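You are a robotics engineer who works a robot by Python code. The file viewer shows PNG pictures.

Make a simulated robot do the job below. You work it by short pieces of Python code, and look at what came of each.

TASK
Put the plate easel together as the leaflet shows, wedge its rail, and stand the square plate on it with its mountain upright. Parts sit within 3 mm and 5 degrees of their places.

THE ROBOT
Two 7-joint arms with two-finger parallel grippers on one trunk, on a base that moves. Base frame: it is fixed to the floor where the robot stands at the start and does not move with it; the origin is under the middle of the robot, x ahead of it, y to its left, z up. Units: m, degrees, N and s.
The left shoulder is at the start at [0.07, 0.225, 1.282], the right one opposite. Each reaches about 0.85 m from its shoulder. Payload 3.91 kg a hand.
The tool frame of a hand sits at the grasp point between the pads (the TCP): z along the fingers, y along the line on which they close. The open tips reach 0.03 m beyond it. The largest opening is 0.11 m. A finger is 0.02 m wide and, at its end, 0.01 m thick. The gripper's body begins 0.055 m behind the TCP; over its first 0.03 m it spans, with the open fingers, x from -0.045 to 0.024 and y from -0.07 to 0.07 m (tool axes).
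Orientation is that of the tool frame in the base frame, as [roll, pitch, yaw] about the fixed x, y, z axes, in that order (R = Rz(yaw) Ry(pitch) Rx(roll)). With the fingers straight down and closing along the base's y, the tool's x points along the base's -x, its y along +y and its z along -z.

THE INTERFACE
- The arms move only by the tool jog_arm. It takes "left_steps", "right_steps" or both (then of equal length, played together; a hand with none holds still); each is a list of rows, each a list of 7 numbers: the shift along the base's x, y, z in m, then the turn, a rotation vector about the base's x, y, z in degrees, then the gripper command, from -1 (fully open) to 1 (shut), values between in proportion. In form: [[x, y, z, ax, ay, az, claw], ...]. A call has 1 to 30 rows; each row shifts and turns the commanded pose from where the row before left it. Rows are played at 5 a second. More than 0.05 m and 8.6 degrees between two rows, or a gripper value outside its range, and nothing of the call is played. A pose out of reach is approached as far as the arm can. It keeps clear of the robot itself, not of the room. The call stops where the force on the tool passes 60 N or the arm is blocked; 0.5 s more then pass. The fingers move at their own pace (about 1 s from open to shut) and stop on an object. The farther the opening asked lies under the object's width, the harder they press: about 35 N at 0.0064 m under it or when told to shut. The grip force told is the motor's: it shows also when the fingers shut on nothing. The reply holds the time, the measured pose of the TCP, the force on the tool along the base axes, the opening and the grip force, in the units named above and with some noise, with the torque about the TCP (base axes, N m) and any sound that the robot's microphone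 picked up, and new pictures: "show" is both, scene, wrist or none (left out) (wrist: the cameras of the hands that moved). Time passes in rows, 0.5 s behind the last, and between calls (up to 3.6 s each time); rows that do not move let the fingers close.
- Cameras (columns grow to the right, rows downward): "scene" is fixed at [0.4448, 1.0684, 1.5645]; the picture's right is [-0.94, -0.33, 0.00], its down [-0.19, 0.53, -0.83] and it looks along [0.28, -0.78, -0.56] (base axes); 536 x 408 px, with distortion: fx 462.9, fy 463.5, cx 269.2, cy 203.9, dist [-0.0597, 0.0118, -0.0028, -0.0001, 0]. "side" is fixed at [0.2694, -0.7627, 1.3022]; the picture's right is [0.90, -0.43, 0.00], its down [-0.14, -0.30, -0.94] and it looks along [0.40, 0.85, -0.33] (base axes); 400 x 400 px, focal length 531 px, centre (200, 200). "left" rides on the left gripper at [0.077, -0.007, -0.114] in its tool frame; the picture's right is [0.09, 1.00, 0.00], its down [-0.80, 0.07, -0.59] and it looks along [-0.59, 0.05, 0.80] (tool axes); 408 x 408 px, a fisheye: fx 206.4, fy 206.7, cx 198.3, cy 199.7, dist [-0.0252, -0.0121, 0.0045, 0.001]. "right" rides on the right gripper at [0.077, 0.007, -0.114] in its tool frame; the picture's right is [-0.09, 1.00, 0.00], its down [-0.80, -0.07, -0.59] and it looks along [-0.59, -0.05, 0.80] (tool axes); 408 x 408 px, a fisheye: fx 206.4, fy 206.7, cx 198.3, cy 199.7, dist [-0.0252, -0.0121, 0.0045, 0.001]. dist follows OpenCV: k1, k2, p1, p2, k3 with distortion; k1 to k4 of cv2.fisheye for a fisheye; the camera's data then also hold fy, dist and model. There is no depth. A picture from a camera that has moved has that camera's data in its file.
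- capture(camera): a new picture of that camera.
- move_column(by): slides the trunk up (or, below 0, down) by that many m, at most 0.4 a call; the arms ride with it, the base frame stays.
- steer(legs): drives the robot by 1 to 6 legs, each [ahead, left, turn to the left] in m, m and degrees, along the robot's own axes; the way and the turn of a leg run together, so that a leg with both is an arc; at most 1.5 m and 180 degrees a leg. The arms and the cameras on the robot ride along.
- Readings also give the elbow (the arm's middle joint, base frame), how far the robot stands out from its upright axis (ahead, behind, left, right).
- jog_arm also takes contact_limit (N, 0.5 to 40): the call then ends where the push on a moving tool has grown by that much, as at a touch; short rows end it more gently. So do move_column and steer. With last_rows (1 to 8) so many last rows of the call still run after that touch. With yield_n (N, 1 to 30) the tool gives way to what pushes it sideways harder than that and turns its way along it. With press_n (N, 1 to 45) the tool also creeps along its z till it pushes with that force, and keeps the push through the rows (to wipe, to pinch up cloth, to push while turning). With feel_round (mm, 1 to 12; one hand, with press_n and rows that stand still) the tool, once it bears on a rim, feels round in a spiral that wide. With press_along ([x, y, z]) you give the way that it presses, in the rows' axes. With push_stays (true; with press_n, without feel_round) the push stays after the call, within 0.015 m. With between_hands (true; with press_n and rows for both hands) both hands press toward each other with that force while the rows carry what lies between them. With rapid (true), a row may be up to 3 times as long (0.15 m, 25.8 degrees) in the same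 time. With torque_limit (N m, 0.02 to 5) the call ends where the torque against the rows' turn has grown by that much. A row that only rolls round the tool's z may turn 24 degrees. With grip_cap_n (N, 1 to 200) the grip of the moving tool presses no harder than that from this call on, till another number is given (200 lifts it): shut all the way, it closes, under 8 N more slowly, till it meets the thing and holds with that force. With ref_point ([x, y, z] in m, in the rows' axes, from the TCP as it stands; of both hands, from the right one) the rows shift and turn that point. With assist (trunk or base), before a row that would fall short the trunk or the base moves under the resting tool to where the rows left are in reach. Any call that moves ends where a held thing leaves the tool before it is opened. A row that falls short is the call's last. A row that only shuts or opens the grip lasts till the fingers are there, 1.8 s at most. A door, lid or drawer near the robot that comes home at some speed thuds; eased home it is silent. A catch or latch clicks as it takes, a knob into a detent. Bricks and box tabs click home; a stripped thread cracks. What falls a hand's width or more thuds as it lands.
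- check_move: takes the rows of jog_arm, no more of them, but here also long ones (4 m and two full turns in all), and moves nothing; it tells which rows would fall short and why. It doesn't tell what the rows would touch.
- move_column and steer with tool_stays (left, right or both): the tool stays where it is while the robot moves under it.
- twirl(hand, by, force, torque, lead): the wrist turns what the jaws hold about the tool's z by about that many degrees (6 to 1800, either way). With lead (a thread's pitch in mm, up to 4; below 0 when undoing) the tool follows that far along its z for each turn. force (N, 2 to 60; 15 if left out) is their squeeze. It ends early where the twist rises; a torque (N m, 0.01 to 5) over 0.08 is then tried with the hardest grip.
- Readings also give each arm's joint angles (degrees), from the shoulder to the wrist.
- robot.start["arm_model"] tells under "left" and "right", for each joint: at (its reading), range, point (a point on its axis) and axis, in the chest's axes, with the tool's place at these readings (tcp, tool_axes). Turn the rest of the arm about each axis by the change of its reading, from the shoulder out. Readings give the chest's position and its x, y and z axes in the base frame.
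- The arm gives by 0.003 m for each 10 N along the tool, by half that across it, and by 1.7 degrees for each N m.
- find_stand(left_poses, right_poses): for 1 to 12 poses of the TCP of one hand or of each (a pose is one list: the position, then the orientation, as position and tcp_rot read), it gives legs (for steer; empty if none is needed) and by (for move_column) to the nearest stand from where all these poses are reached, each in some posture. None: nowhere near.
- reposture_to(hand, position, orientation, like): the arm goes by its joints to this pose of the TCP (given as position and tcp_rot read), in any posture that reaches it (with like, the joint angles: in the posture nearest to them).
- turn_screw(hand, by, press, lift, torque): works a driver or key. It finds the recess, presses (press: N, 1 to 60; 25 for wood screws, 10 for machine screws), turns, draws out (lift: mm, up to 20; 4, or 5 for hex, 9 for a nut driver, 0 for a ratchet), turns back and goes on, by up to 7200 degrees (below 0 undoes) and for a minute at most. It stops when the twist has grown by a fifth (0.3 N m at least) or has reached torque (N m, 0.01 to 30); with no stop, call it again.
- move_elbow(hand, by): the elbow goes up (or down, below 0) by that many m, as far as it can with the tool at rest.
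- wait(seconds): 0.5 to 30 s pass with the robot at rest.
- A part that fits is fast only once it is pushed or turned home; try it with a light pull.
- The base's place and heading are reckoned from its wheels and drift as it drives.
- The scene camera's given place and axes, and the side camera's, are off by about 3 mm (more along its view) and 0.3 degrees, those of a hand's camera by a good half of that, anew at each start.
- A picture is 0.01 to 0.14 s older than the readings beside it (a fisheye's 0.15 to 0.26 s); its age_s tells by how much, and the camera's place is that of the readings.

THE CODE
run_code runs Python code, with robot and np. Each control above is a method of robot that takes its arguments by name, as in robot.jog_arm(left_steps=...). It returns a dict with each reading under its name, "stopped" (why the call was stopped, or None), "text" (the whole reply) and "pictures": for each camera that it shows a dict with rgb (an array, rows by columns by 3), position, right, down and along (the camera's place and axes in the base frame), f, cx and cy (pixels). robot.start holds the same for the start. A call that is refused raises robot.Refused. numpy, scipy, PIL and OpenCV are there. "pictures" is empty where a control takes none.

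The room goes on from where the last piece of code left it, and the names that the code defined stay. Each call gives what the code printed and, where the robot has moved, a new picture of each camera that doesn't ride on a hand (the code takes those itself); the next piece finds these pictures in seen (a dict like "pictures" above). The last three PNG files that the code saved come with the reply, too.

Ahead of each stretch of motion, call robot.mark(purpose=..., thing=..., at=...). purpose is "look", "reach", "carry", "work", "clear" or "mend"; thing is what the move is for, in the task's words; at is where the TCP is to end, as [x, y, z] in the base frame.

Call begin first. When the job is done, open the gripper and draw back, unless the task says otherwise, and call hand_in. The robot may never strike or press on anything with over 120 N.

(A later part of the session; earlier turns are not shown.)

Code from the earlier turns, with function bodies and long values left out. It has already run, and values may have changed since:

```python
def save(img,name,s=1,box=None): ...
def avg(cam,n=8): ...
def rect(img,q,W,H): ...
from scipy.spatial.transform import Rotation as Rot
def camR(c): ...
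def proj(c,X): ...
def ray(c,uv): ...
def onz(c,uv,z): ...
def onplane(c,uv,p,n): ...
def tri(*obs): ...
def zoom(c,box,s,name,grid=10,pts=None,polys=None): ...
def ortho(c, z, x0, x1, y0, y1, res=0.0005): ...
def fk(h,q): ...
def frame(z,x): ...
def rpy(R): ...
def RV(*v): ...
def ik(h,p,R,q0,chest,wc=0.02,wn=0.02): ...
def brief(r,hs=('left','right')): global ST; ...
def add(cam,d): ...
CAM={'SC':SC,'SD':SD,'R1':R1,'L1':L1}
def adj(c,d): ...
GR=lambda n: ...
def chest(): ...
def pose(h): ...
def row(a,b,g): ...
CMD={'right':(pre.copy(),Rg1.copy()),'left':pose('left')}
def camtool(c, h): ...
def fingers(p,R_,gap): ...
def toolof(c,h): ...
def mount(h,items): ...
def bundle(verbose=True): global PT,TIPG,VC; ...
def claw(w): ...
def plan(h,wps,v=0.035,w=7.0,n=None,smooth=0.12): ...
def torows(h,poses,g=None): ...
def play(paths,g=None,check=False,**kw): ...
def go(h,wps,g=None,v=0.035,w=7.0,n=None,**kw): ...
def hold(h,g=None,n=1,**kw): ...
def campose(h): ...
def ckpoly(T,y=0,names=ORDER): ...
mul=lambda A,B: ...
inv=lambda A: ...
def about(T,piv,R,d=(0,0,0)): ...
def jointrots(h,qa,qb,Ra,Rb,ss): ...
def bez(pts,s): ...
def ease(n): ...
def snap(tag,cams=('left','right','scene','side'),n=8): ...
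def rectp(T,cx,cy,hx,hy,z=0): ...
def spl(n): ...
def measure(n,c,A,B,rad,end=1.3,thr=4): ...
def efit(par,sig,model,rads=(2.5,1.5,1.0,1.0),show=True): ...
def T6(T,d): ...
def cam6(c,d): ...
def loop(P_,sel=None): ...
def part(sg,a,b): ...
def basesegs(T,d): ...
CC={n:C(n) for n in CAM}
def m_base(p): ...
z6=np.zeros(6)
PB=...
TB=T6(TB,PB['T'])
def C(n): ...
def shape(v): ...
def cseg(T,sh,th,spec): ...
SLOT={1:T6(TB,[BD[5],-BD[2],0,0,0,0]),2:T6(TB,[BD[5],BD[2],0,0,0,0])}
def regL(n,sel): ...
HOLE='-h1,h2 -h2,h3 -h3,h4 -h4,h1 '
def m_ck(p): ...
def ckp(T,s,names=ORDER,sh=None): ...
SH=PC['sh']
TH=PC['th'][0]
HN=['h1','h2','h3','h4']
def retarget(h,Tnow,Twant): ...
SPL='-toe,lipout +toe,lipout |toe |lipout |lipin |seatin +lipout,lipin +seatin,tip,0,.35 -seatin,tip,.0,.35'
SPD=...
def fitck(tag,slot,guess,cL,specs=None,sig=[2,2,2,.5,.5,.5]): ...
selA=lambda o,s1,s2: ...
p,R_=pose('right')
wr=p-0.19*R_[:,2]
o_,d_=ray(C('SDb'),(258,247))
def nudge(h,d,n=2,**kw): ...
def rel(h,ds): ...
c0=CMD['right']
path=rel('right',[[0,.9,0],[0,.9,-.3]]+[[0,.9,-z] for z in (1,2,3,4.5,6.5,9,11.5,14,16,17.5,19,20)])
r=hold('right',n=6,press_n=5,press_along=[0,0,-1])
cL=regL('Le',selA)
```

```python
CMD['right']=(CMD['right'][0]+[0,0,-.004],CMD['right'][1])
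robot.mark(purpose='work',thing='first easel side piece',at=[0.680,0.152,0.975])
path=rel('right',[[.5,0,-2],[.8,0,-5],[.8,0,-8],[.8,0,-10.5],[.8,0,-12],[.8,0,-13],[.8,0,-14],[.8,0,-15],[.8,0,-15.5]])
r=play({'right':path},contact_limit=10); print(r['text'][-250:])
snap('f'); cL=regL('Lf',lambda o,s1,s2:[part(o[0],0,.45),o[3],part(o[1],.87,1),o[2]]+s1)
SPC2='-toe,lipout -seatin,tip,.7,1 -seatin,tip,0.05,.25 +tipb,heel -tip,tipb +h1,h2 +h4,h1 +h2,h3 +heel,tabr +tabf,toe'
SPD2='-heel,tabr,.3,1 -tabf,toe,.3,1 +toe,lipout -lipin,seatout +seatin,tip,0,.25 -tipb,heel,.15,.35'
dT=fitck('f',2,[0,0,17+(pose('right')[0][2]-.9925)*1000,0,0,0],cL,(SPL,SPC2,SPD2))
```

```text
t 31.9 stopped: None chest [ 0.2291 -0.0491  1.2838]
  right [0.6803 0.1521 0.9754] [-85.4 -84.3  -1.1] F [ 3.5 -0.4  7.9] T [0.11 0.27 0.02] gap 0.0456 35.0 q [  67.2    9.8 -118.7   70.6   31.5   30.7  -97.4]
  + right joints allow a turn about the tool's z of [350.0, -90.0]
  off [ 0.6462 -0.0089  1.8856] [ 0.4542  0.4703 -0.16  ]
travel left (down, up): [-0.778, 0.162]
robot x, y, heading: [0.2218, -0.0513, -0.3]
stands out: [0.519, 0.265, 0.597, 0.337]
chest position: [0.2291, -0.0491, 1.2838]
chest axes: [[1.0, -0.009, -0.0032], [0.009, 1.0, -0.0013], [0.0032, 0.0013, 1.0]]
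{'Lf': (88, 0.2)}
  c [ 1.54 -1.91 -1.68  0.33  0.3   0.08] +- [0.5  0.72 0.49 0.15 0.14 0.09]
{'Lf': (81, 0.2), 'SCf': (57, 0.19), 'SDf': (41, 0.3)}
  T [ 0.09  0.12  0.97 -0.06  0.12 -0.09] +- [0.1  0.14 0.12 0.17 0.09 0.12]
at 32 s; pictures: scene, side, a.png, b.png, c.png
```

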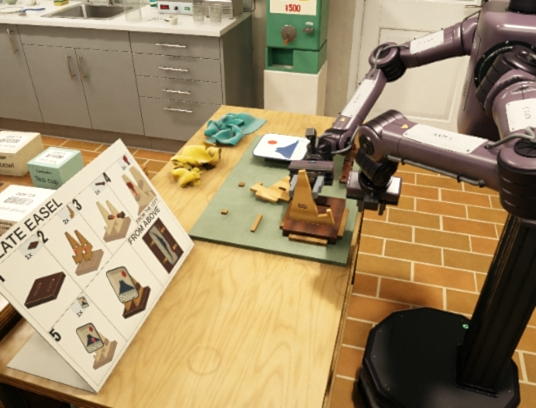

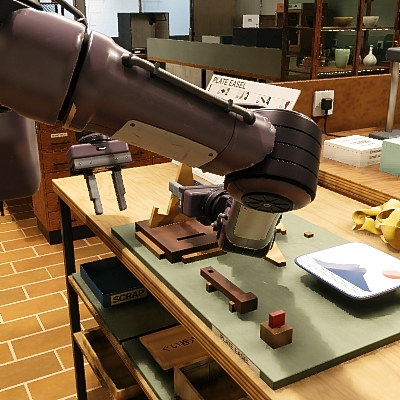

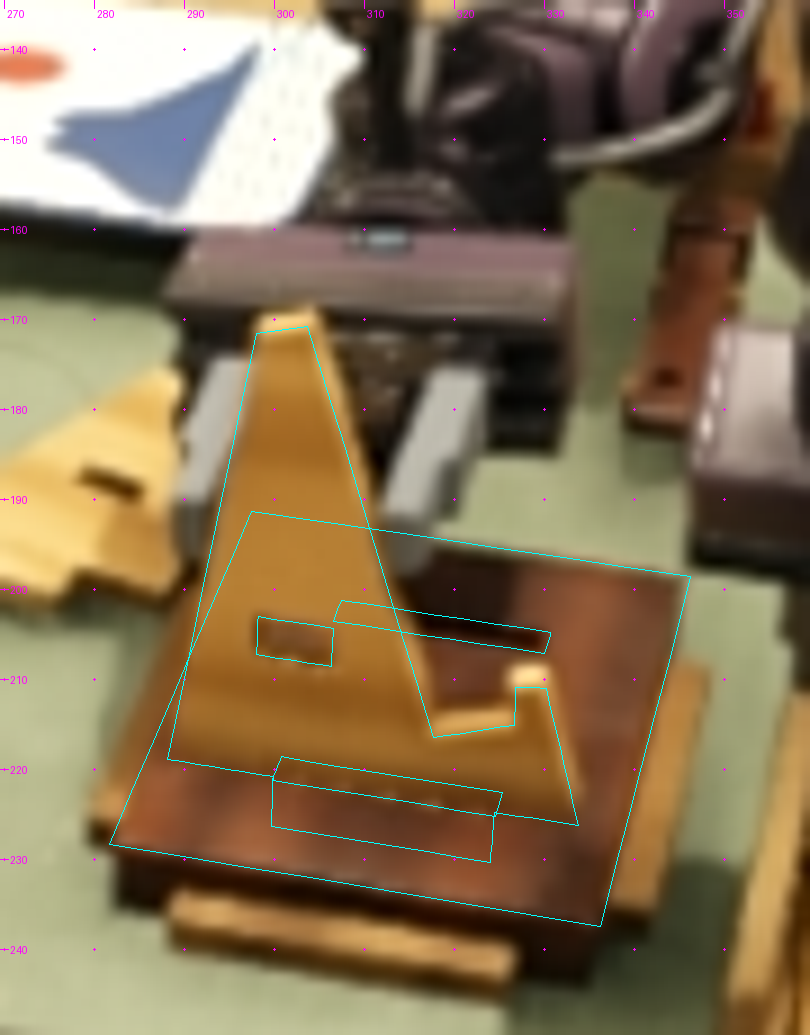

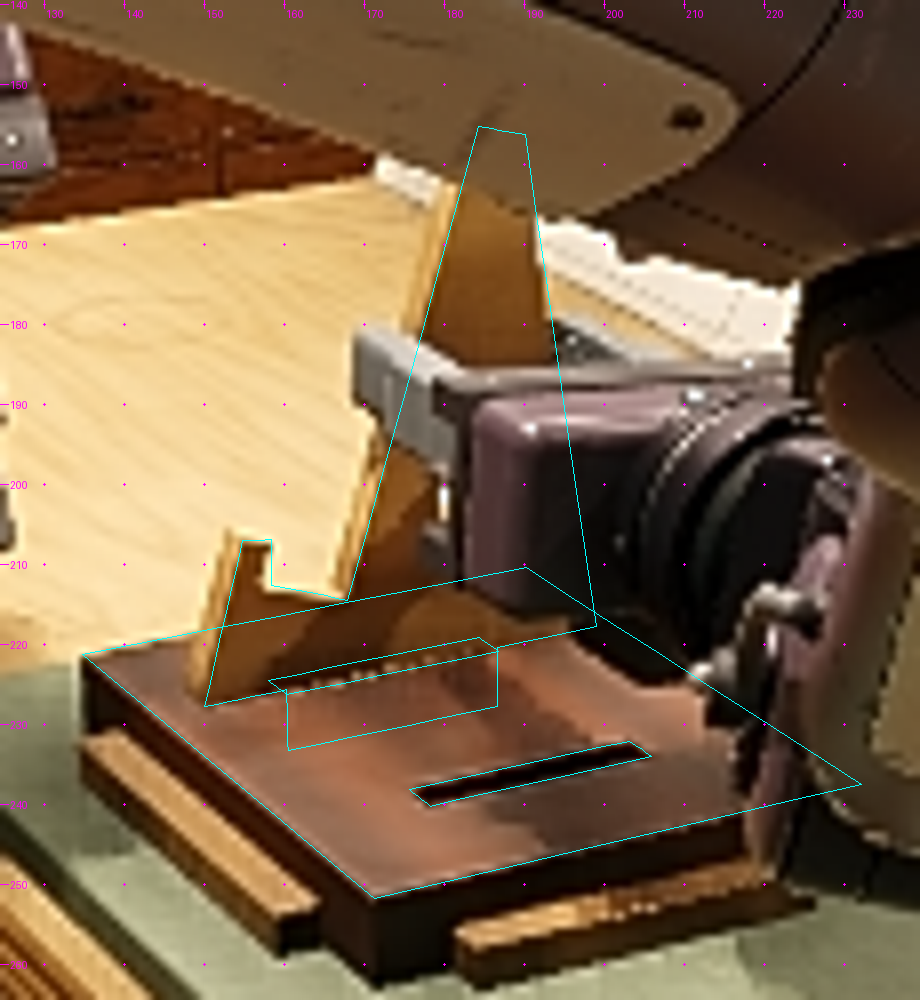

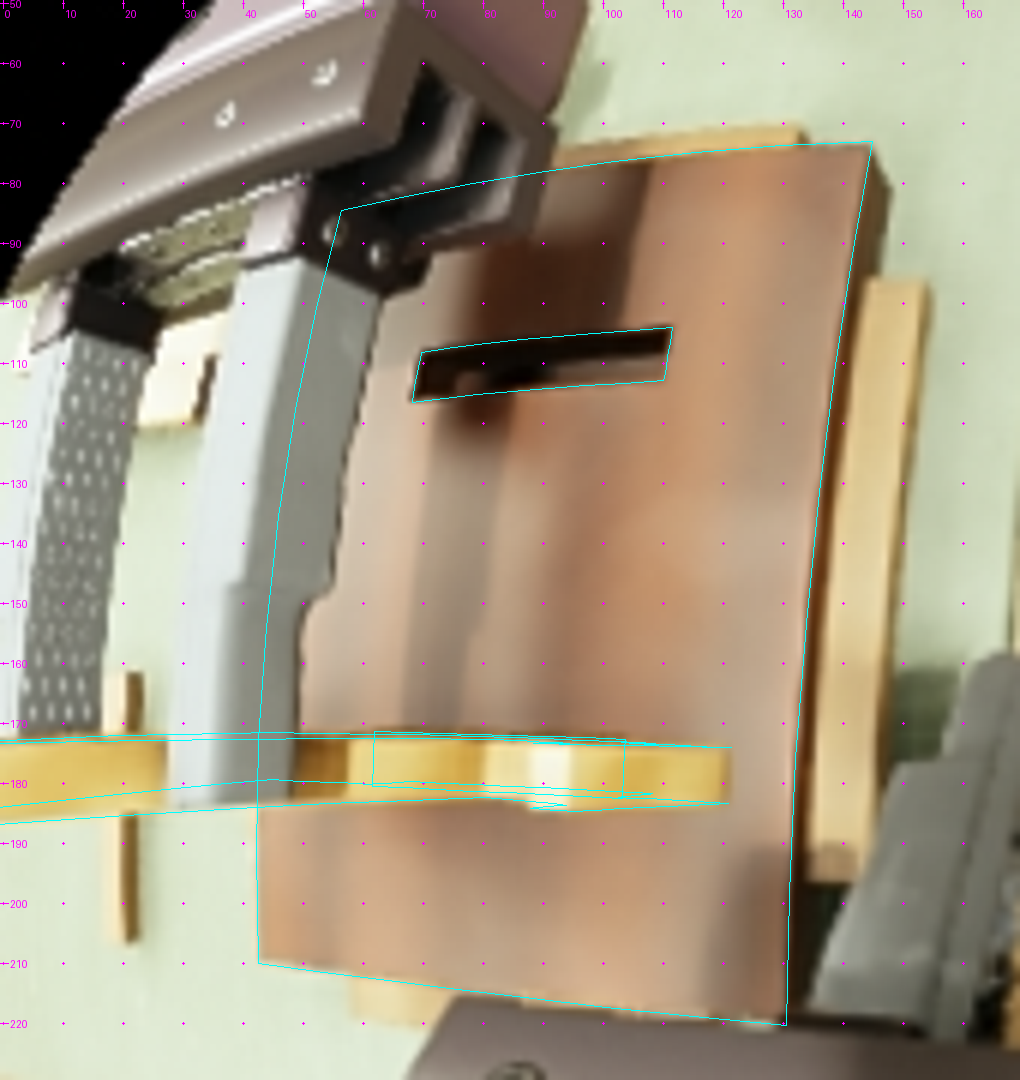

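```python
SEAT1=(CMD['right'],pose('right')); INH1=mul(inv(pose('right')),T6(SLOT[2],dT)); print('in hand',INH1)
d=shape(SH)
A_=np.array([[d[k][0],-5,d[k][1]] for k in ('heel','toe','tabfb','tabrb','tip','tipb')]+[[SH[16],-5,SH[17]]])/1000
B_=np.array([PT[k] for k in ('c1heel','c1toe','c1tab+','c1tab-','c1tip','c1tipb','c1hole')])
Rk=Rot.align_vectors(B_-B_.mean(0),A_-A_.mean(0))[0].as_matrix(); Tk=(B_.mean(0)-Rk@A_.mean(0),Rk)
TOP=HOLE+'-heel,tabr -tabr,tabrb -tabrb,tabfb -tabfb,tabf -tabf,toe -toe,lipout -seatout,seatin -seatin,tip -tip,tipb -tipb,heel'
cams={n:cam6(CC[n],PB[n]) for n in ('R1','L1','L2','SC','SD')}
pk=efit(dict(T=z6),dict(T=[2,2,2,1.5,1.5,1.5]),lambda p:{n:(c,cseg(T6(Tk,p['T']),SH,TH,TOP)) for n,c in cams.items()})
Tk=T6(Tk,pk['T']); print(Tk); print(ckp(Tk,1))
zoom(cams['R1'],(280,140,345,205),12,'a.png',polys=[ckp(Tk,-1),ckp(Tk,-1,HN)])
# grasp in cheek frame
zc_=71.; xf=np.interp(zc_+2.2,[d['seatin'][1],d['tip'][1]],[d['seatin'][0],d['tip'][0]]); xb=np.interp(zc_-2.2,[0,d['tipb'][1]],[d['heel'][0],d['tipb'][0]]); print(xf,xb,xb-xf)
Rt=frame([0,1,0],[np.sin(np.radians(5)),0,np.cos(np.radians(5))]); pt=np.array([(xf+xb)/2,0,zc_])/1000+Rt@[.0092,0,0]
print('previous',inv(INH1))
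G2=mul(Tk,(pt+[0,inv(INH1)[0][1]-.0025,0],Rt)); print(G2)
pre2=(G2[0]-G2[1][:,2]*.055,G2[1])
qa=np.array(ST['right_joint angles']); qb,e1,e2=ik('right',*pre2,np.array([95,-5,-120,60,-65,10,65]),chest()); print(qb,e1,e2); print(ik('right',*G2,qb,chest()))
```

```text
in hand (array([-0.0763, -0.0207,  0.0253]), array([[ 0.0944, -0.0062,  0.9955],
       [ 0.9955, -0.0086, -0.0945],
       [ 0.0091,  0.9999,  0.0053]]))
{'R1': (80, 0.1), 'L1': (79, 0.3), 'L2': (102, 0.2), 'SC': (78, 0.1), 'SD': (89, 0.2)}
  T [-0.74 -0.22 -1.82 -0.51 -0.26  0.09] +- [0.08 0.08 0.06 0.09 0.07 0.1 ]
(array([0.799 , 0.0865, 0.8904]), array([[-0.9864,  0.1646,  0.0005],
       [ 0.0018,  0.0137, -0.9999],
       [-0.1646, -0.9863, -0.0138]]))
[[ 0.7413  0.0867  0.8757]
 [ 0.7702  0.0867  0.8805]
 [ 0.7702  0.1033  0.8808]
 [ 0.8295  0.1032  0.8906]
 [ 0.8295  0.0866  0.8904]
 [ 0.8516  0.0865  0.8941]
 [ 0.8402  0.0445  0.8916]
 [ 0.8324  0.0457  0.8903]
 [ 0.8328  0.0577  0.8906]
 [ 0.8121  0.0657  0.8872]
 [ 0.774  -0.0525  0.8792]
 [ 0.7611 -0.0487  0.8771]]
4.6938725102877115 49.144251737510814 44.4503792272231
previous (array([ 0.0276, -0.026 ,  0.0739]), array([[ 0.0944,  0.9955,  0.0091],
       [-0.0062, -0.0086,  0.9999],
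       [ 0.9955, -0.0945,  0.0053]]))
(array([0.767 , 0.006 , 0.9128]), array([[-0.0855, -0.9826,  0.1646],
       [-0.9959,  0.0889,  0.0137],
       [-0.0281, -0.1627, -0.9863]]))
[  97.8727   -2.5444 -113.8646   71.1398  -66.1318    6.3512   80.4335] 6.486828370439585e-06 0.005887736022850011
(array([  89.1089,   -4.3815, -113.3909,   62.8398,  -64.5862,    1.1945,   74.6468]), np.float64(1.1530515189443108e-05), np.float64(0.007359832857169775))
at 32 s; pictures: a.png
```

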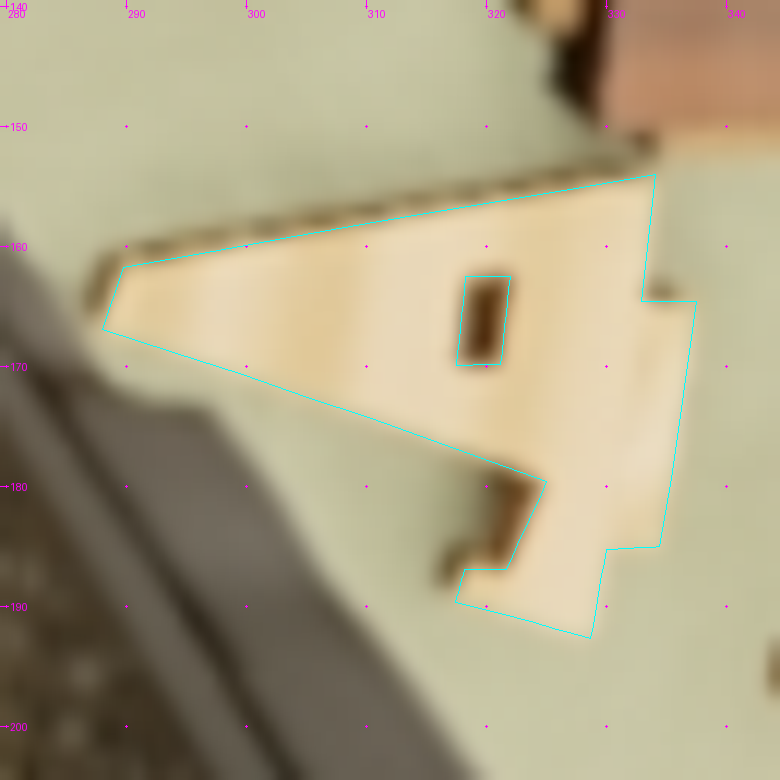

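```python
c0=CMD['right']; back=(c0[0]+TB[1]@[0,-.025,.006],c0[1])
N=27; u=ease(N)
pth=[(c0[0]+[0,0,.0015],c0[1]),(c0[0]+[0,0,.002],c0[1]),(c0[0]+[0,0,.002],c0[1]),(c0[0]+TB[1]@[0,-.003,.0025],c0[1]),(c0[0]+TB[1]@[0,-.013,.004],c0[1]),back]
pth2=[(bez([back[0],(0.69,0.06,1.02),(0.745,0.0,1.05),pre2[0]],s),R_) for s,R_ in zip(u,jointrots('right',qa,qb,back[1],pre2[1],np.clip(u,0,1)))]
rows=np.array(torows('right',pth+pth2)); print(np.linalg.norm(rows[:,3:6],axis=1).max())
play({'right':pth[-2:]+pth2},check=True)
assert np.linalg.norm(rows[:,3:6],axis=1).max()<8.6
robot.mark(purpose='clear',thing='first easel side piece',at=list(back[0]))
play({'right':pth},{'right':claw(.058)})
robot.mark(purpose='reach',thing='second easel side piece',at=list(G2[0]))
play({'right':pth2})
snap('g')
zoom(C('Rg'),(130,70,280,235),7,'a.png',polys=[ckp(Tk,-1),ckp(Tk,-1,HN)]); save(CAM['Rg']['rgb'],'r.png',2.5)
```

```text
8.166453998245286
every row is in reach
t 33.7 stopped: None chest [ 0.2292 -0.0487  1.2837]
  right [0.6816 0.1276 0.9774] [-90.4 -84.5   4.1] F [0.1 0.  0.2] T [ 0.   -0.01 -0.02] gap 0.0579 0.0 q [  68.6   13.9 -119.6   74.3   31.7   31.3  -97.9]
  + right joints allow a turn about the tool's z of [350.0, -90.0]
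  off [ 0.1459  0.4486 -2.0202] [-0.0288  0.258   0.0627]
t 39.5 stopped: None chest [ 0.2296 -0.0468  1.2827]
  right [0.7595 0.0055 0.9663] [-170.6    1.5  -94.9] F [ 0.4  0.  -0.3] T [-0.02  0.03  0.01] gap 0.0579 0.2 q [  94.    -1.6 -106.9   69.5  -71.5    0.8   76.6]
  + right joints allow a turn about the tool's z of [100.0, -280.0]
  off [ 1.5333  0.2072 -0.7711] [-0.11   -0.0204  0.0062]
at 39 s; pictures: scene, side, a.png, r.png
```

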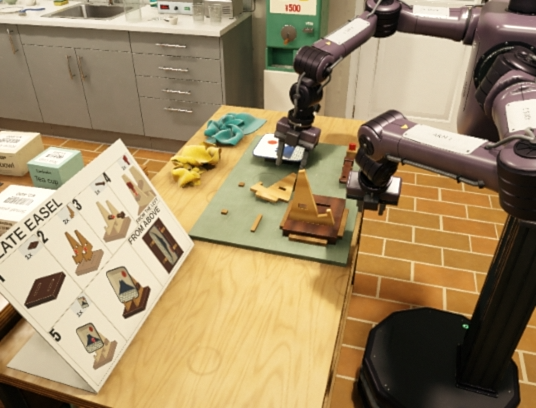

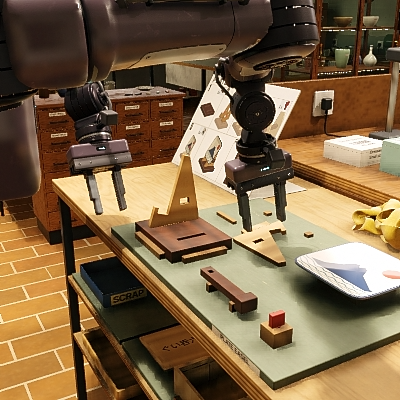

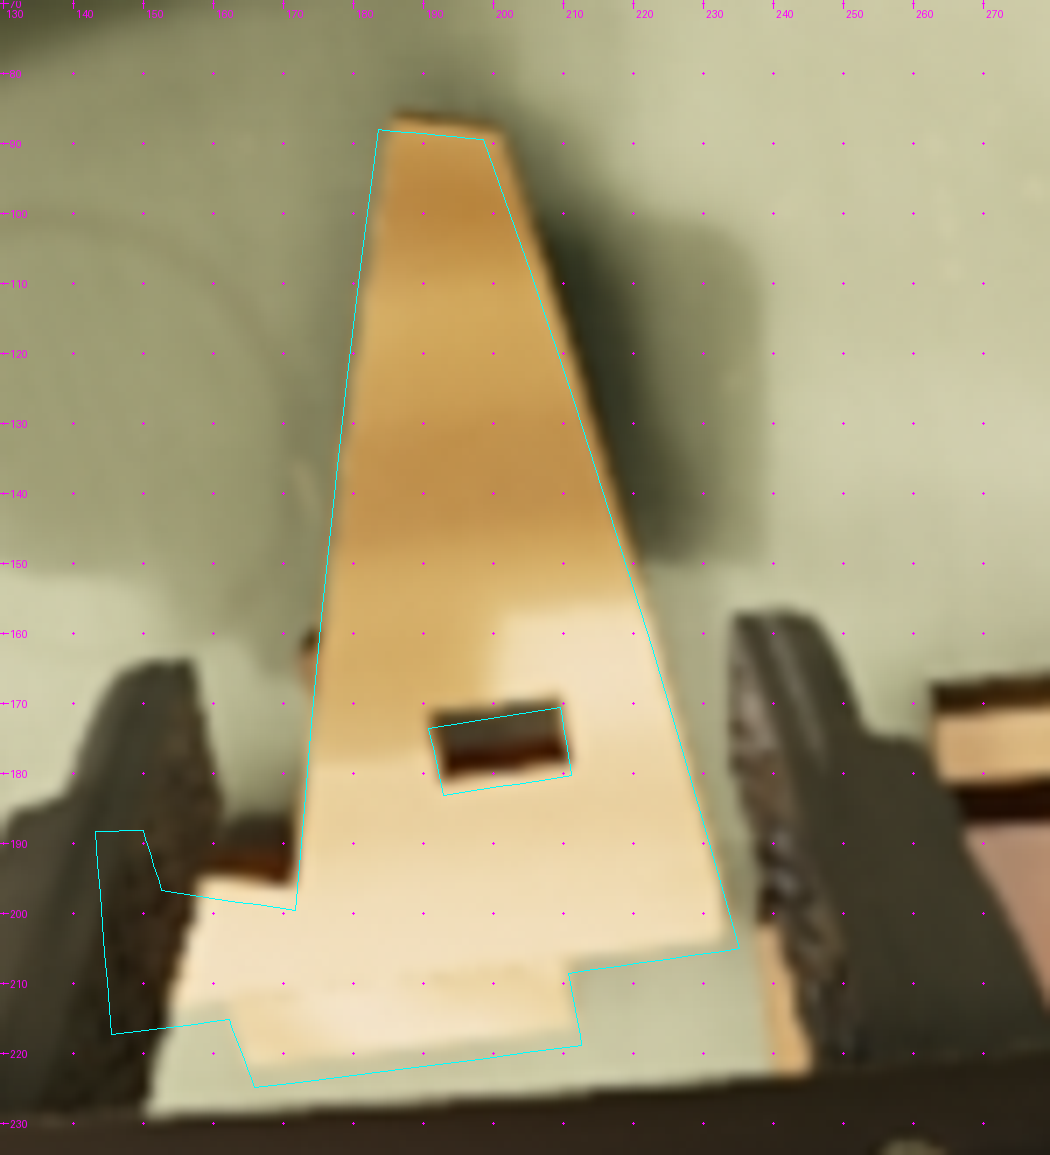

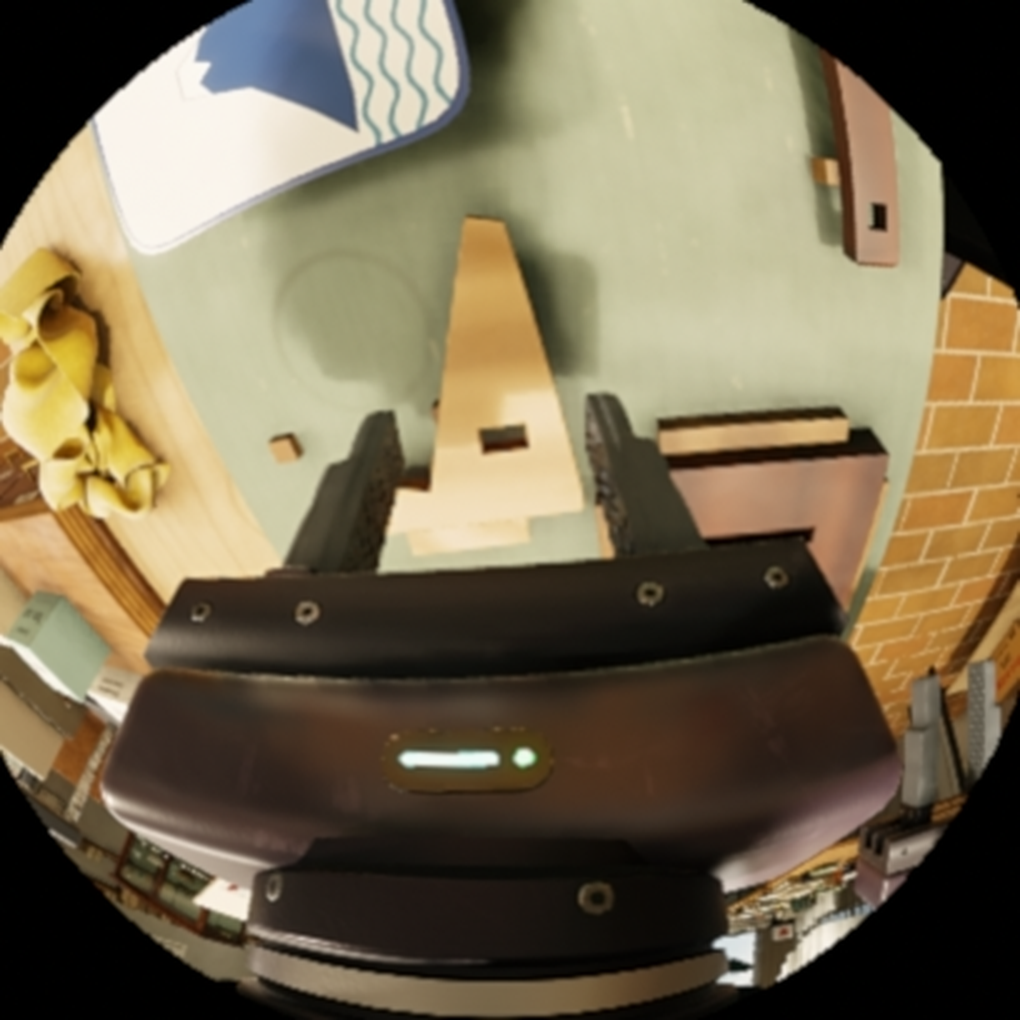

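```python
V=HOLE+'-heel,tabr -tabr,tabrb -tabrb,tabfb -tabfb,tabf -seatout,seatin,.4,1 -seatin,tip -tip,tipb -tipb,heel'
pk=efit(dict(T=[0,0,2,0,0,0]),dict(T=[3,2,3,.5,1,.5]),lambda p:{'Rg':(C('Rg'),cseg(T6(Tk,p['T']),SH,TH,V))},rads=(3,2,1.5,1))
Tk2=T6(Tk,pk['T']); tool=toolof(CAM['Rg'],'right')
G2b=mul(Tk2,(pt+[0,-.025-.002,0],Rt))
tgt=(CMD['right'][0]+G2b[0]-tool[0],G2[1]); print(tgt[0],G2[0],Rot.from_matrix(G2b[1]@tool[1].T).as_rotvec(degrees=True))
zt=G2[1][:,2]
path=[(tgt[0]-zt*s/1000,tgt[1]) for s in (48,35,21,11,6)]
play({'right':path})
path=[(tgt[0]-zt*s/1000,tgt[1]) for s in (4.5,3,2,1,0,-1,-2,-3)]
r=play({'right':path},contact_limit=3)
snap('h',('right','side'))
pk=efit(dict(T=z6),dict(T=[3,2,3,.5,1,.5]),lambda p:{'Rh':(C('Rh'),cseg(T6(Tk2,p['T']),SH,TH,HOLE+'-seatin,tip,.1,1 -tip,tipb -tipb,heel,0,.7'))},rads=(3,2,1.5,1))
print(mul(inv(T6(Tk2,pk['T'])),toolof(CAM['Rh'],'right')),pt)
zoom(CAM['Rh'],(130,80,280,240),7,'a.png'); zoom(CAM['SDh'],(220,190,320,280),9,'b.png')
```

```text
{'Rg': (114, 0.15)}
  T [-0.65  3.46  1.58  1.05  1.18 -0.6 ] +- [0.07 0.15 0.11 0.18 0.05 0.17]
[0.7662 0.0047 0.9101] [0.767  0.006  0.9128] [-0.7489  0.4906 -1.2818]
t 40.8 stopped: None chest [ 0.2297 -0.0468  1.2827]
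  right [0.7678 0.0048 0.9143] [-170.8    1.3  -94.8] F [-0.7 -0.3  0.5] T [ 0.01 -0.03  0.  ] gap 0.0579 0.0 q [  88.4   -3.9 -110.3   63.3  -66.9   -1.2   73.2]
  + right joints allow a turn about the tool's z of [110.0, -270.0]
  off [ 2.6318  0.2039 -1.6853] [-0.2923  0.1957  0.1113]
t 42.5 stopped: stopped in row 6 (right hand): the force on the tool changed by as much as was asked; the commanded pose now lies on the row's line, as far along as the tool got chest [ 0.2296 -0.0469  1.2827]
  right [0.7667 0.0045 0.9105] [-170.8    1.4  -94.8] F [ 0.3 -0.2  0.6] T [ 0.04 -0.03  0.01] gap 0.0579 0.2 q [  87.9   -4.  -110.4   62.9  -66.6   -1.3   73.1]
  + right joints allow a turn about the tool's z of [120.0, -270.0]
  + stopped in row 6 (right hand) the force on the tool changed by as much as was asked; the commanded pose now lies on the row's line, as far along as the tool got
{'Rh': (81, 0.16)}
  T [-1.29 -1.45  0.23 -0.21 -0.96  0.14] +- [0.1  0.26 0.13 0.32 0.07 0.4 ]
(array([ 0.029 , -0.0267,  0.0804]), array([[ 0.0814,  0.9967, -0.0056],
       [ 0.0121,  0.0046,  0.9999],
       [ 0.9966, -0.0814, -0.0117]])) [0.0277 0.     0.0802]
at 43 s; pictures: scene, side, a.png, b.png
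```

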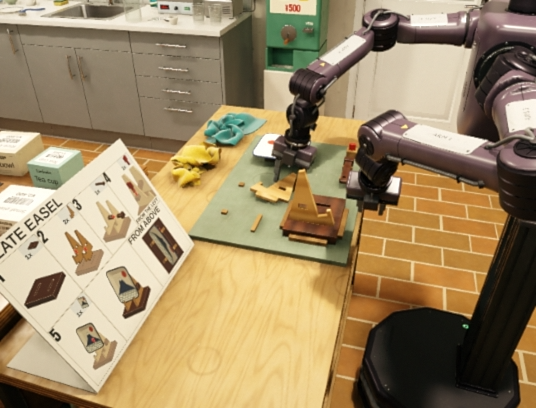

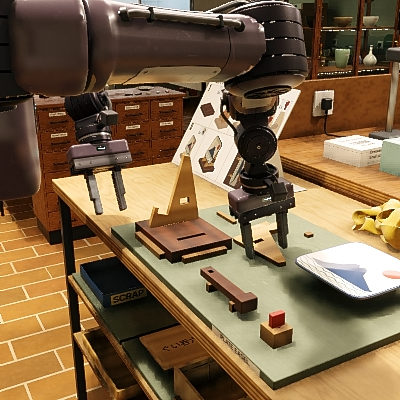

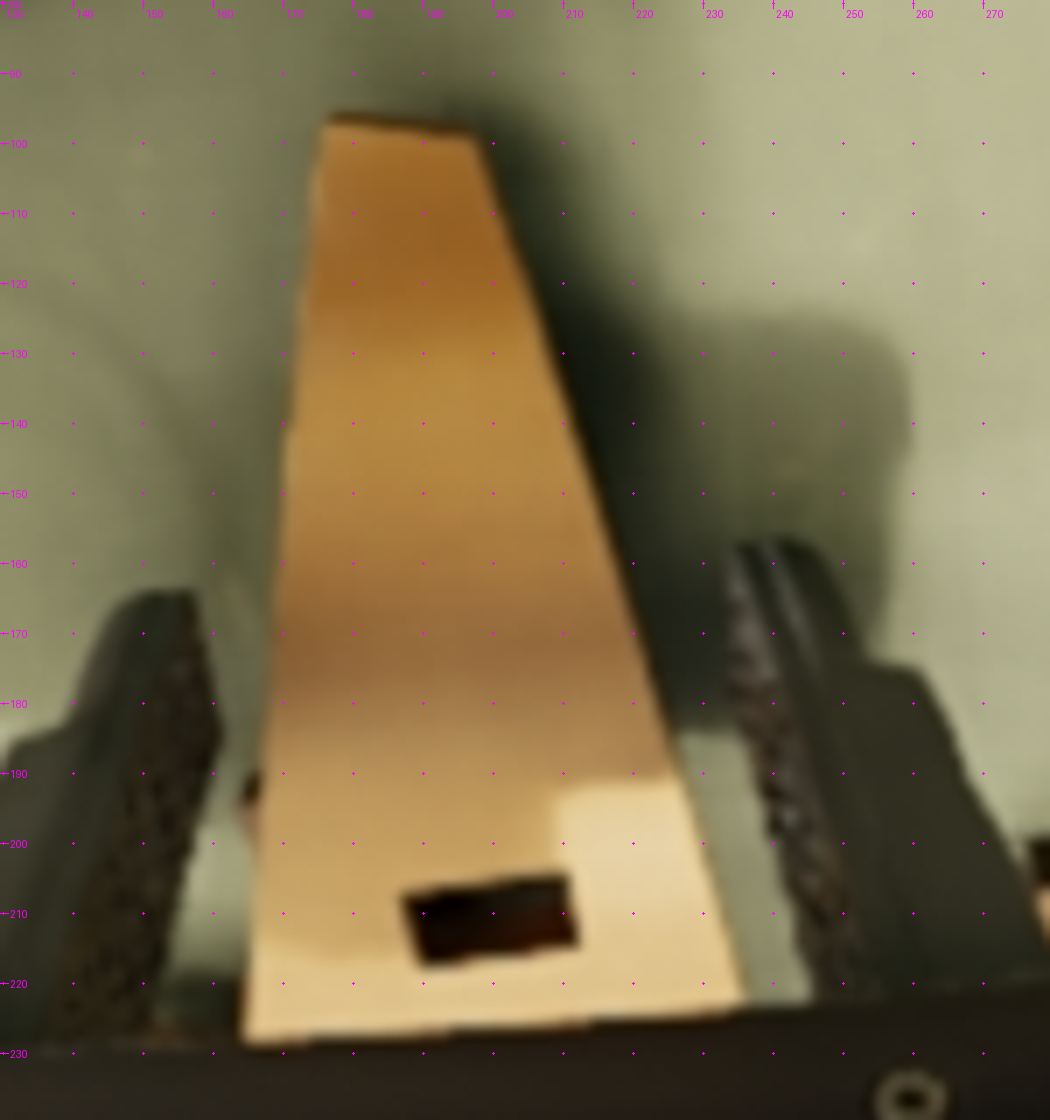

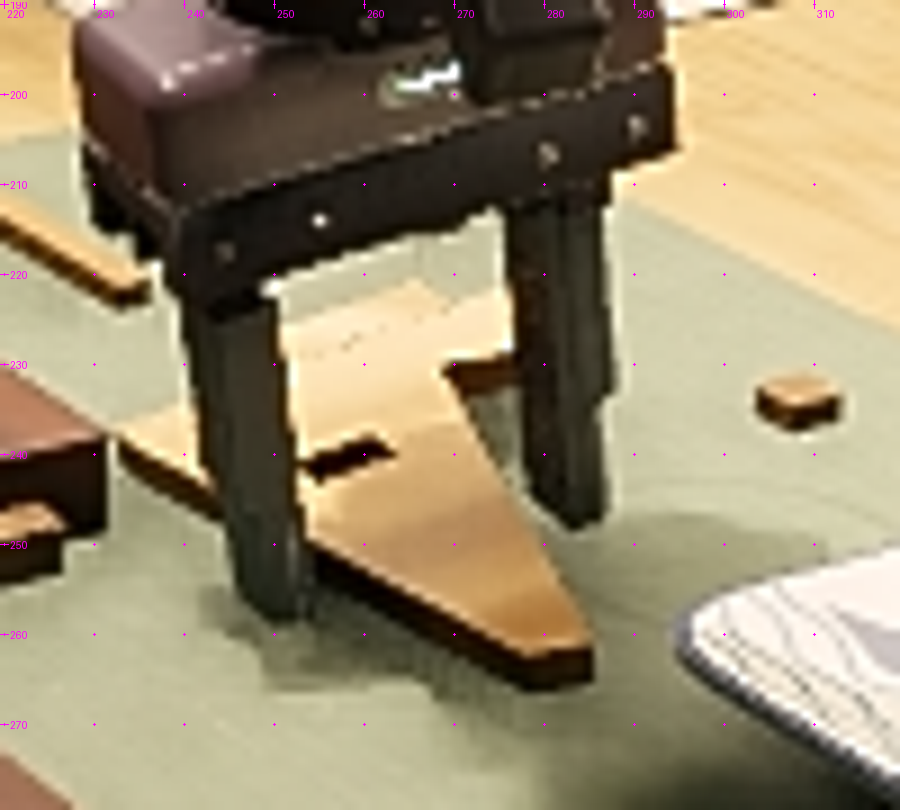

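```python
CMD['right']=tgt
e=(tgt[0]-tgt[1][:,1]*.0012+zt*.0005,tgt[1])
play({'right':[e,e]},{'right':[claw(.052),1.0]})
snap('i',('right',))
VH=HOLE+'-seatin,tip,.45,1 -tip,tipb -tipb,heel,0,.45'
def inhand(n,guess):
    tool=toolof(CAM[n],'right'); T0=mul(tool,guess)
    p=efit(dict(T=z6),dict(T=[3,2,3,1,1,.3]),lambda p:{n:(C(n),cseg(T6(T0,p['T']),SH,TH,VH))},rads=(3,2,1.5,1),show=False)
    H=mul(inv(tool),T6(T0,p['T'])); print(n,inv(H)[0]*1000,Rot.from_matrix(inv(H)[1]@Rt.T).as_rotvec(degrees=True)); return H
H1=inhand('R6',inv((np.array([.0275,-.025,.078]),Rt))); H1=inhand('Rf',H1); H2=inhand('Ri',inv((pt+[0,-.026,0],Rt)))
zoom(CAM['Ri'],(130,80,280,240),7,'a.png')
```

```text
t 43.9 stopped: None chest [ 0.2297 -0.0469  1.2827]
  right [0.7682 0.0049 0.9117] [-170.6    1.3  -94.8] F [-0.7 -0.4  0.5] T [0.01 0.01 0.01] gap 0.044 35.1 q [  87.9   -4.2 -110.5   62.4  -66.7   -1.4   72.9]
  + right joints allow a turn about the tool's z of [120.0, -270.0]
  off [0.7828 0.3218 1.9302] [-0.3093 -0.0036  0.1062]
R6 [ 27.7198 -25.6279  77.3218] [ 0.4774  0.6994 -0.0545]
Rf [ 27.4854 -27.216   77.5008] [ 1.0116  1.4292 -0.016 ]
Ri [ 27.6625 -26.8353  80.3558] [-0.0807 -0.3023 -0.0442]
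at 44 s; pictures: scene, side, a.png
```

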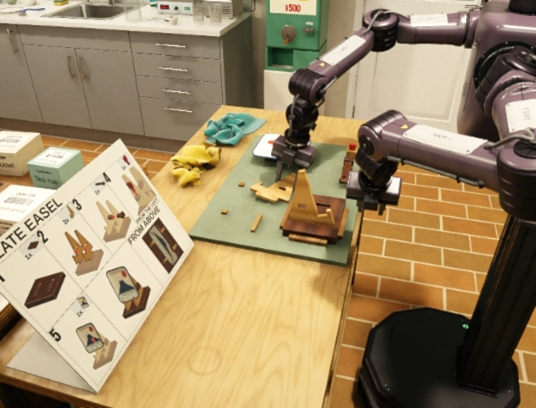

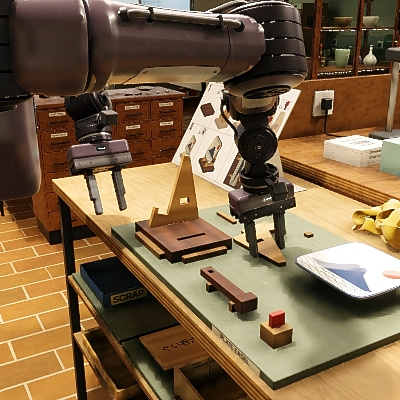

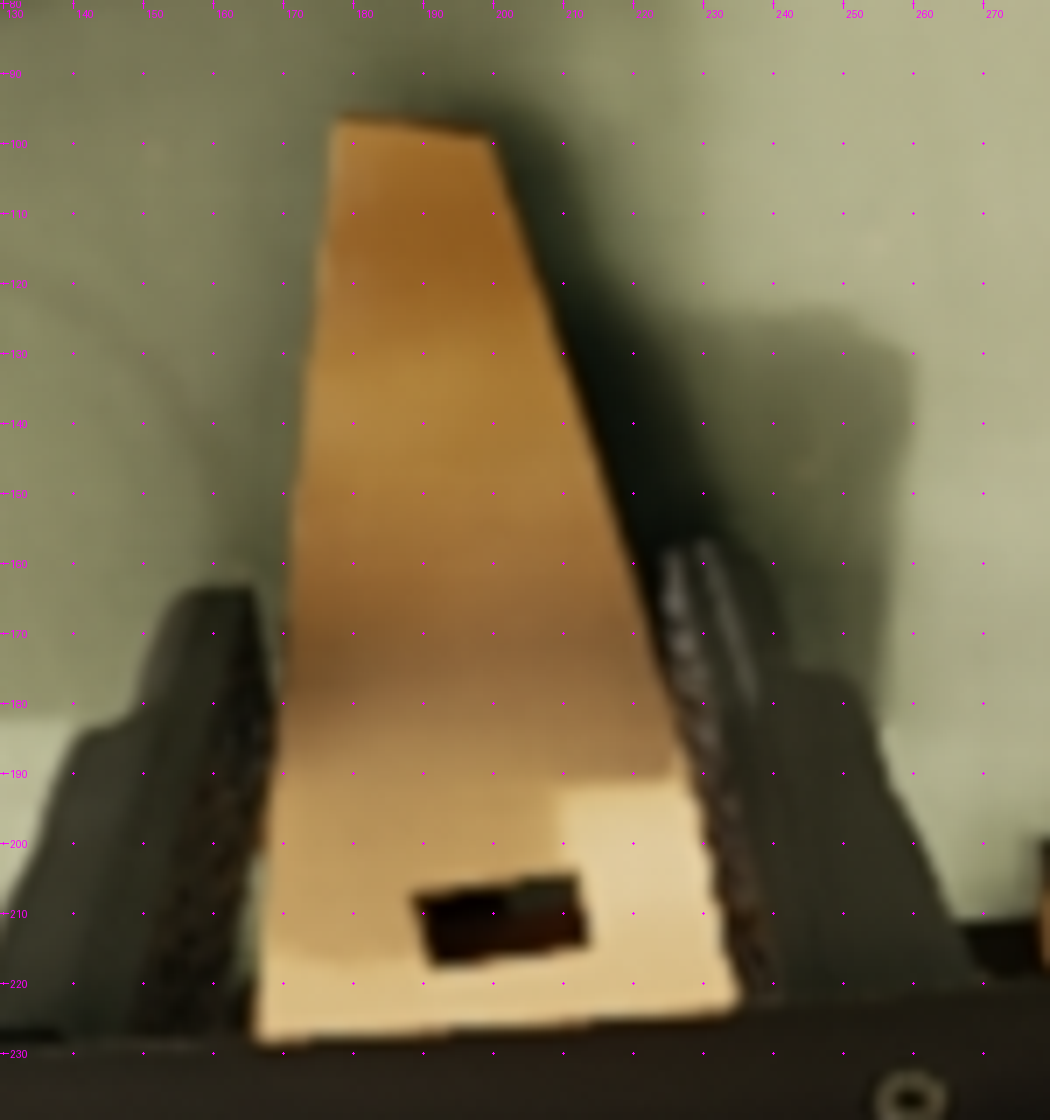

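```python
c0=CMD['right']
seatcmd=(SEAT1[0][0]+[0,0,.003],SEAT1[0][1])
goal2=(seatcmd[0]+TB[1]@np.array([0,-79.5-1.0,3+22])/1000,RV(TB[1]@[-.3,-.85,0])@seatcmd[1])
up=(c0[0]-zt*.03,c0[1])
qa=ik('right',*up,np.array(ST['right_joint angles']),chest())[0]; qb=ik('right',*goal2,np.array([60,25,-105,80,15,36,-112]),chest())[0]; print(qa,qb)
N=27; wt=np.ones(N); wt[0]=.6; wt[-4:]=[.8,.4,0,0]; ur=np.cumsum(wt)/wt.sum(); wt=np.ones(N); wt[-2:]=[.7,.35]; u=np.cumsum(wt)/wt.sum()
pth=[(c0[0]-zt*s,c0[1]) for s in (.005,.016,.03)]+[(bez([up[0],(0.755,-0.01,1.04),(0.71,0.02,1.04),goal2[0]+[0,0,.055],goal2[0]],s),R_) for s,R_ in zip(u,jointrots('right',qa,qb,up[1],goal2[1],np.clip(ur,0,1)))]
for T in pth[1::2]:
    pl=np.vstack([ckp(mul(T,H2),1),ckp(mul(T,H2),-1)]); print(T[0],'min',pl.min(0),'max',pl.max(0))
rows=np.array(torows('right',pth)); mx=np.linalg.norm(rows[:,3:6],axis=1).max(); print(mx)
play({'right':pth},check=True)
ok=mx<8.6 and all(ckp(mul(T,H2),1)[:,2].min()>0.903 and ckp(mul(T,H2),1)[:,1].max()<0.15 for T in pth[2:])
if ok:
    robot.mark(purpose='carry',thing='second easel side piece',at=list(goal2[0]-[0,0,.022]))
    play({'right':pth}); snap('j')
    selB=lambda o,s1,s2:[part(o[0],0,.55),o[3],part(o[1],.4,.68),part(o[1],.87,1),o[2]]
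    cL=regL('Lj',selB); dT=fitck('j',1,[0,0,23,0,0,0],cL,(SPL,'-tip,tipb -toe,lipout -seatin,tip,.7,1',SPD))
```

```text
[  92.2072   -2.0405 -111.2872   67.6625  -67.1234    1.4861   76.4004] [  61.7647   29.2601 -100.7795   85.2644    8.9474   36.9925 -113.9863]
[0.7648 0.0044 0.9256] min [ 0.7376 -0.0542  0.89  ] max [0.8495 0.1017 0.9183]
[0.761  0.0024 0.9539] min [ 0.7267 -0.055   0.9185] max [0.8385 0.1048 0.9477]
[0.7564 0.001  0.9784] min [ 0.701  -0.0497  0.9374] max [0.81   0.1156 0.9802]
[0.75   0.0023 0.9974] min [ 0.6783 -0.0398  0.9513] max [0.7859 0.1192 1.0128]
[0.7424 0.0061 1.0119] min [ 0.6597 -0.0235  0.963 ] max [0.7878 0.1214 1.0428]
[0.7341 0.0118 1.0227] min [ 0.6437 -0.0026  0.9749] max [0.7862 0.1168 1.0668]
[0.7255 0.0191 1.0304] min [0.6273 0.0168 0.9885] max [0.7812 0.1064 1.0817]
[0.717  0.0276 1.0353] min [0.6139 0.0141 0.9929] max [0.7728 0.0932 1.0851]
[0.709  0.0367 1.0377] min [0.596  0.0188 0.9789] max [0.7619 0.0863 1.0763]
[0.7018 0.0458 1.0378] min [0.586  0.0304 0.9635] max [0.7514 0.0937 1.0656]
[0.6956 0.0545 1.0353] min [0.5795 0.0461 0.9496] max [0.7384 0.1023 1.0699]
[0.6908 0.0621 1.0301] min [0.5808 0.0631 0.9384] max [0.7233 0.1056 1.078 ]
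[0.6874 0.0679 1.0216] min [0.5926 0.0779 0.9237] max [0.7065 0.1049 1.0781]
[0.6857 0.0712 1.0094] min [0.6041 0.0876 0.912 ] max [0.7164 0.1047 1.0681]
[0.6855 0.0717 1.0012] min [0.6039 0.0881 0.9038] max [0.7161 0.1052 1.0599]
9.175276657732429
every row is in reach
at 44 s; pictures: scene, side
```

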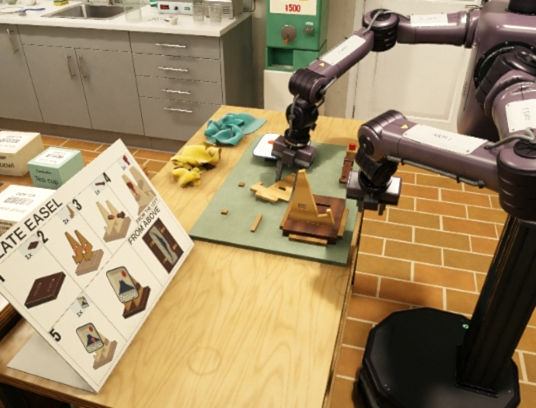

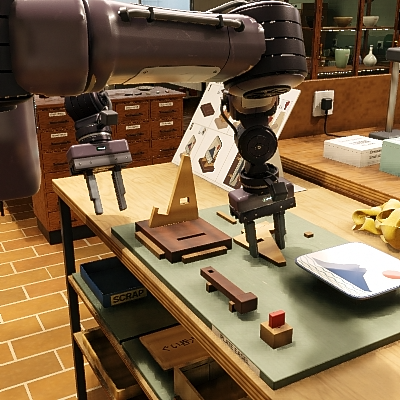

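```python
goal2=(goal2[0]+[0,0,.002],goal2[1])
wt=np.ones(N); wt[0]=.8; wt[-3:]=[.95,.6,0.15]; ur=np.cumsum(wt)/wt.sum()
pth=[(c0[0]-zt*s,c0[1]) for s in (.005,.016,.03)]+[(bez([up[0],(0.755,-0.01,1.04),(0.71,0.02,1.04),goal2[0]+[0,0,.06],goal2[0]],s),R_) for s,R_ in zip(u,jointrots('right',qa,qb,up[1],goal2[1],np.clip(ur,0,1)))]
rows=np.array(torows('right',pth)); mx=np.linalg.norm(rows[:,3:6],axis=1).max(); print(mx,[round(ckp(mul(T,H2),1)[:,2].min(),4) for T in pth[-5:]])
assert mx<8.6
robot.mark(purpose='carry',thing='second easel side piece',at=list(goal2[0]-[0,0,.024]))
play({'right':pth}); snap('j')
selB=lambda o,s1,s2:[part(o[0],0,.55),o[3],part(o[1],.4,.68),part(o[1],.87,1),o[2]]
cL=regL('Lj',selB); dT=fitck('j',1,[0,0,25,0,0,0],cL,(SPL,'-tip,tipb -toe,lipout -seatin,tip,.7,1',SPD))
```

```text
8.537059284118026 [np.float64(0.9303), np.float64(0.9218), np.float64(0.9141), np.float64(0.909), np.float64(0.9058)]
t 45.2 stopped: stopped in row 5 (right hand): the held thing left the tool; the commanded pose is now the measured one chest [ 0.2296 -0.0497  1.2827]
  right [0.7615 0.0009 0.9604] [-172.2    4.6  -86.3] F [ 0.9  0.2 -0.2] T [0.04 0.   0.01] gap 0.0032 0.1 q [  92.8    2.  -106.2   71.1  -68.     2.3   66.4]
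  + right joints allow a turn about the tool's z of [110.0, -270.0]
  + stopped in row 5 (right hand) the held thing left the tool; the commanded pose is now the measured one
{'Lj': (65, 0.1)}
  c [ 1.21 -0.4  -1.69  0.22  0.27  0.09] +- [0.4  0.75 0.47 0.16 0.11 0.09]
{'Lj': (13, 0.19), 'SCj': (9, 0.5), 'SDj': (38, 0.29)}
  T [-0.41  0.12 25.58  0.38 -0.18 -0.28] +- [0.21 0.36 0.31 0.37 0.18 0.37]
at 45 s; pictures: scene, side, a.png, b.png, c.png
```

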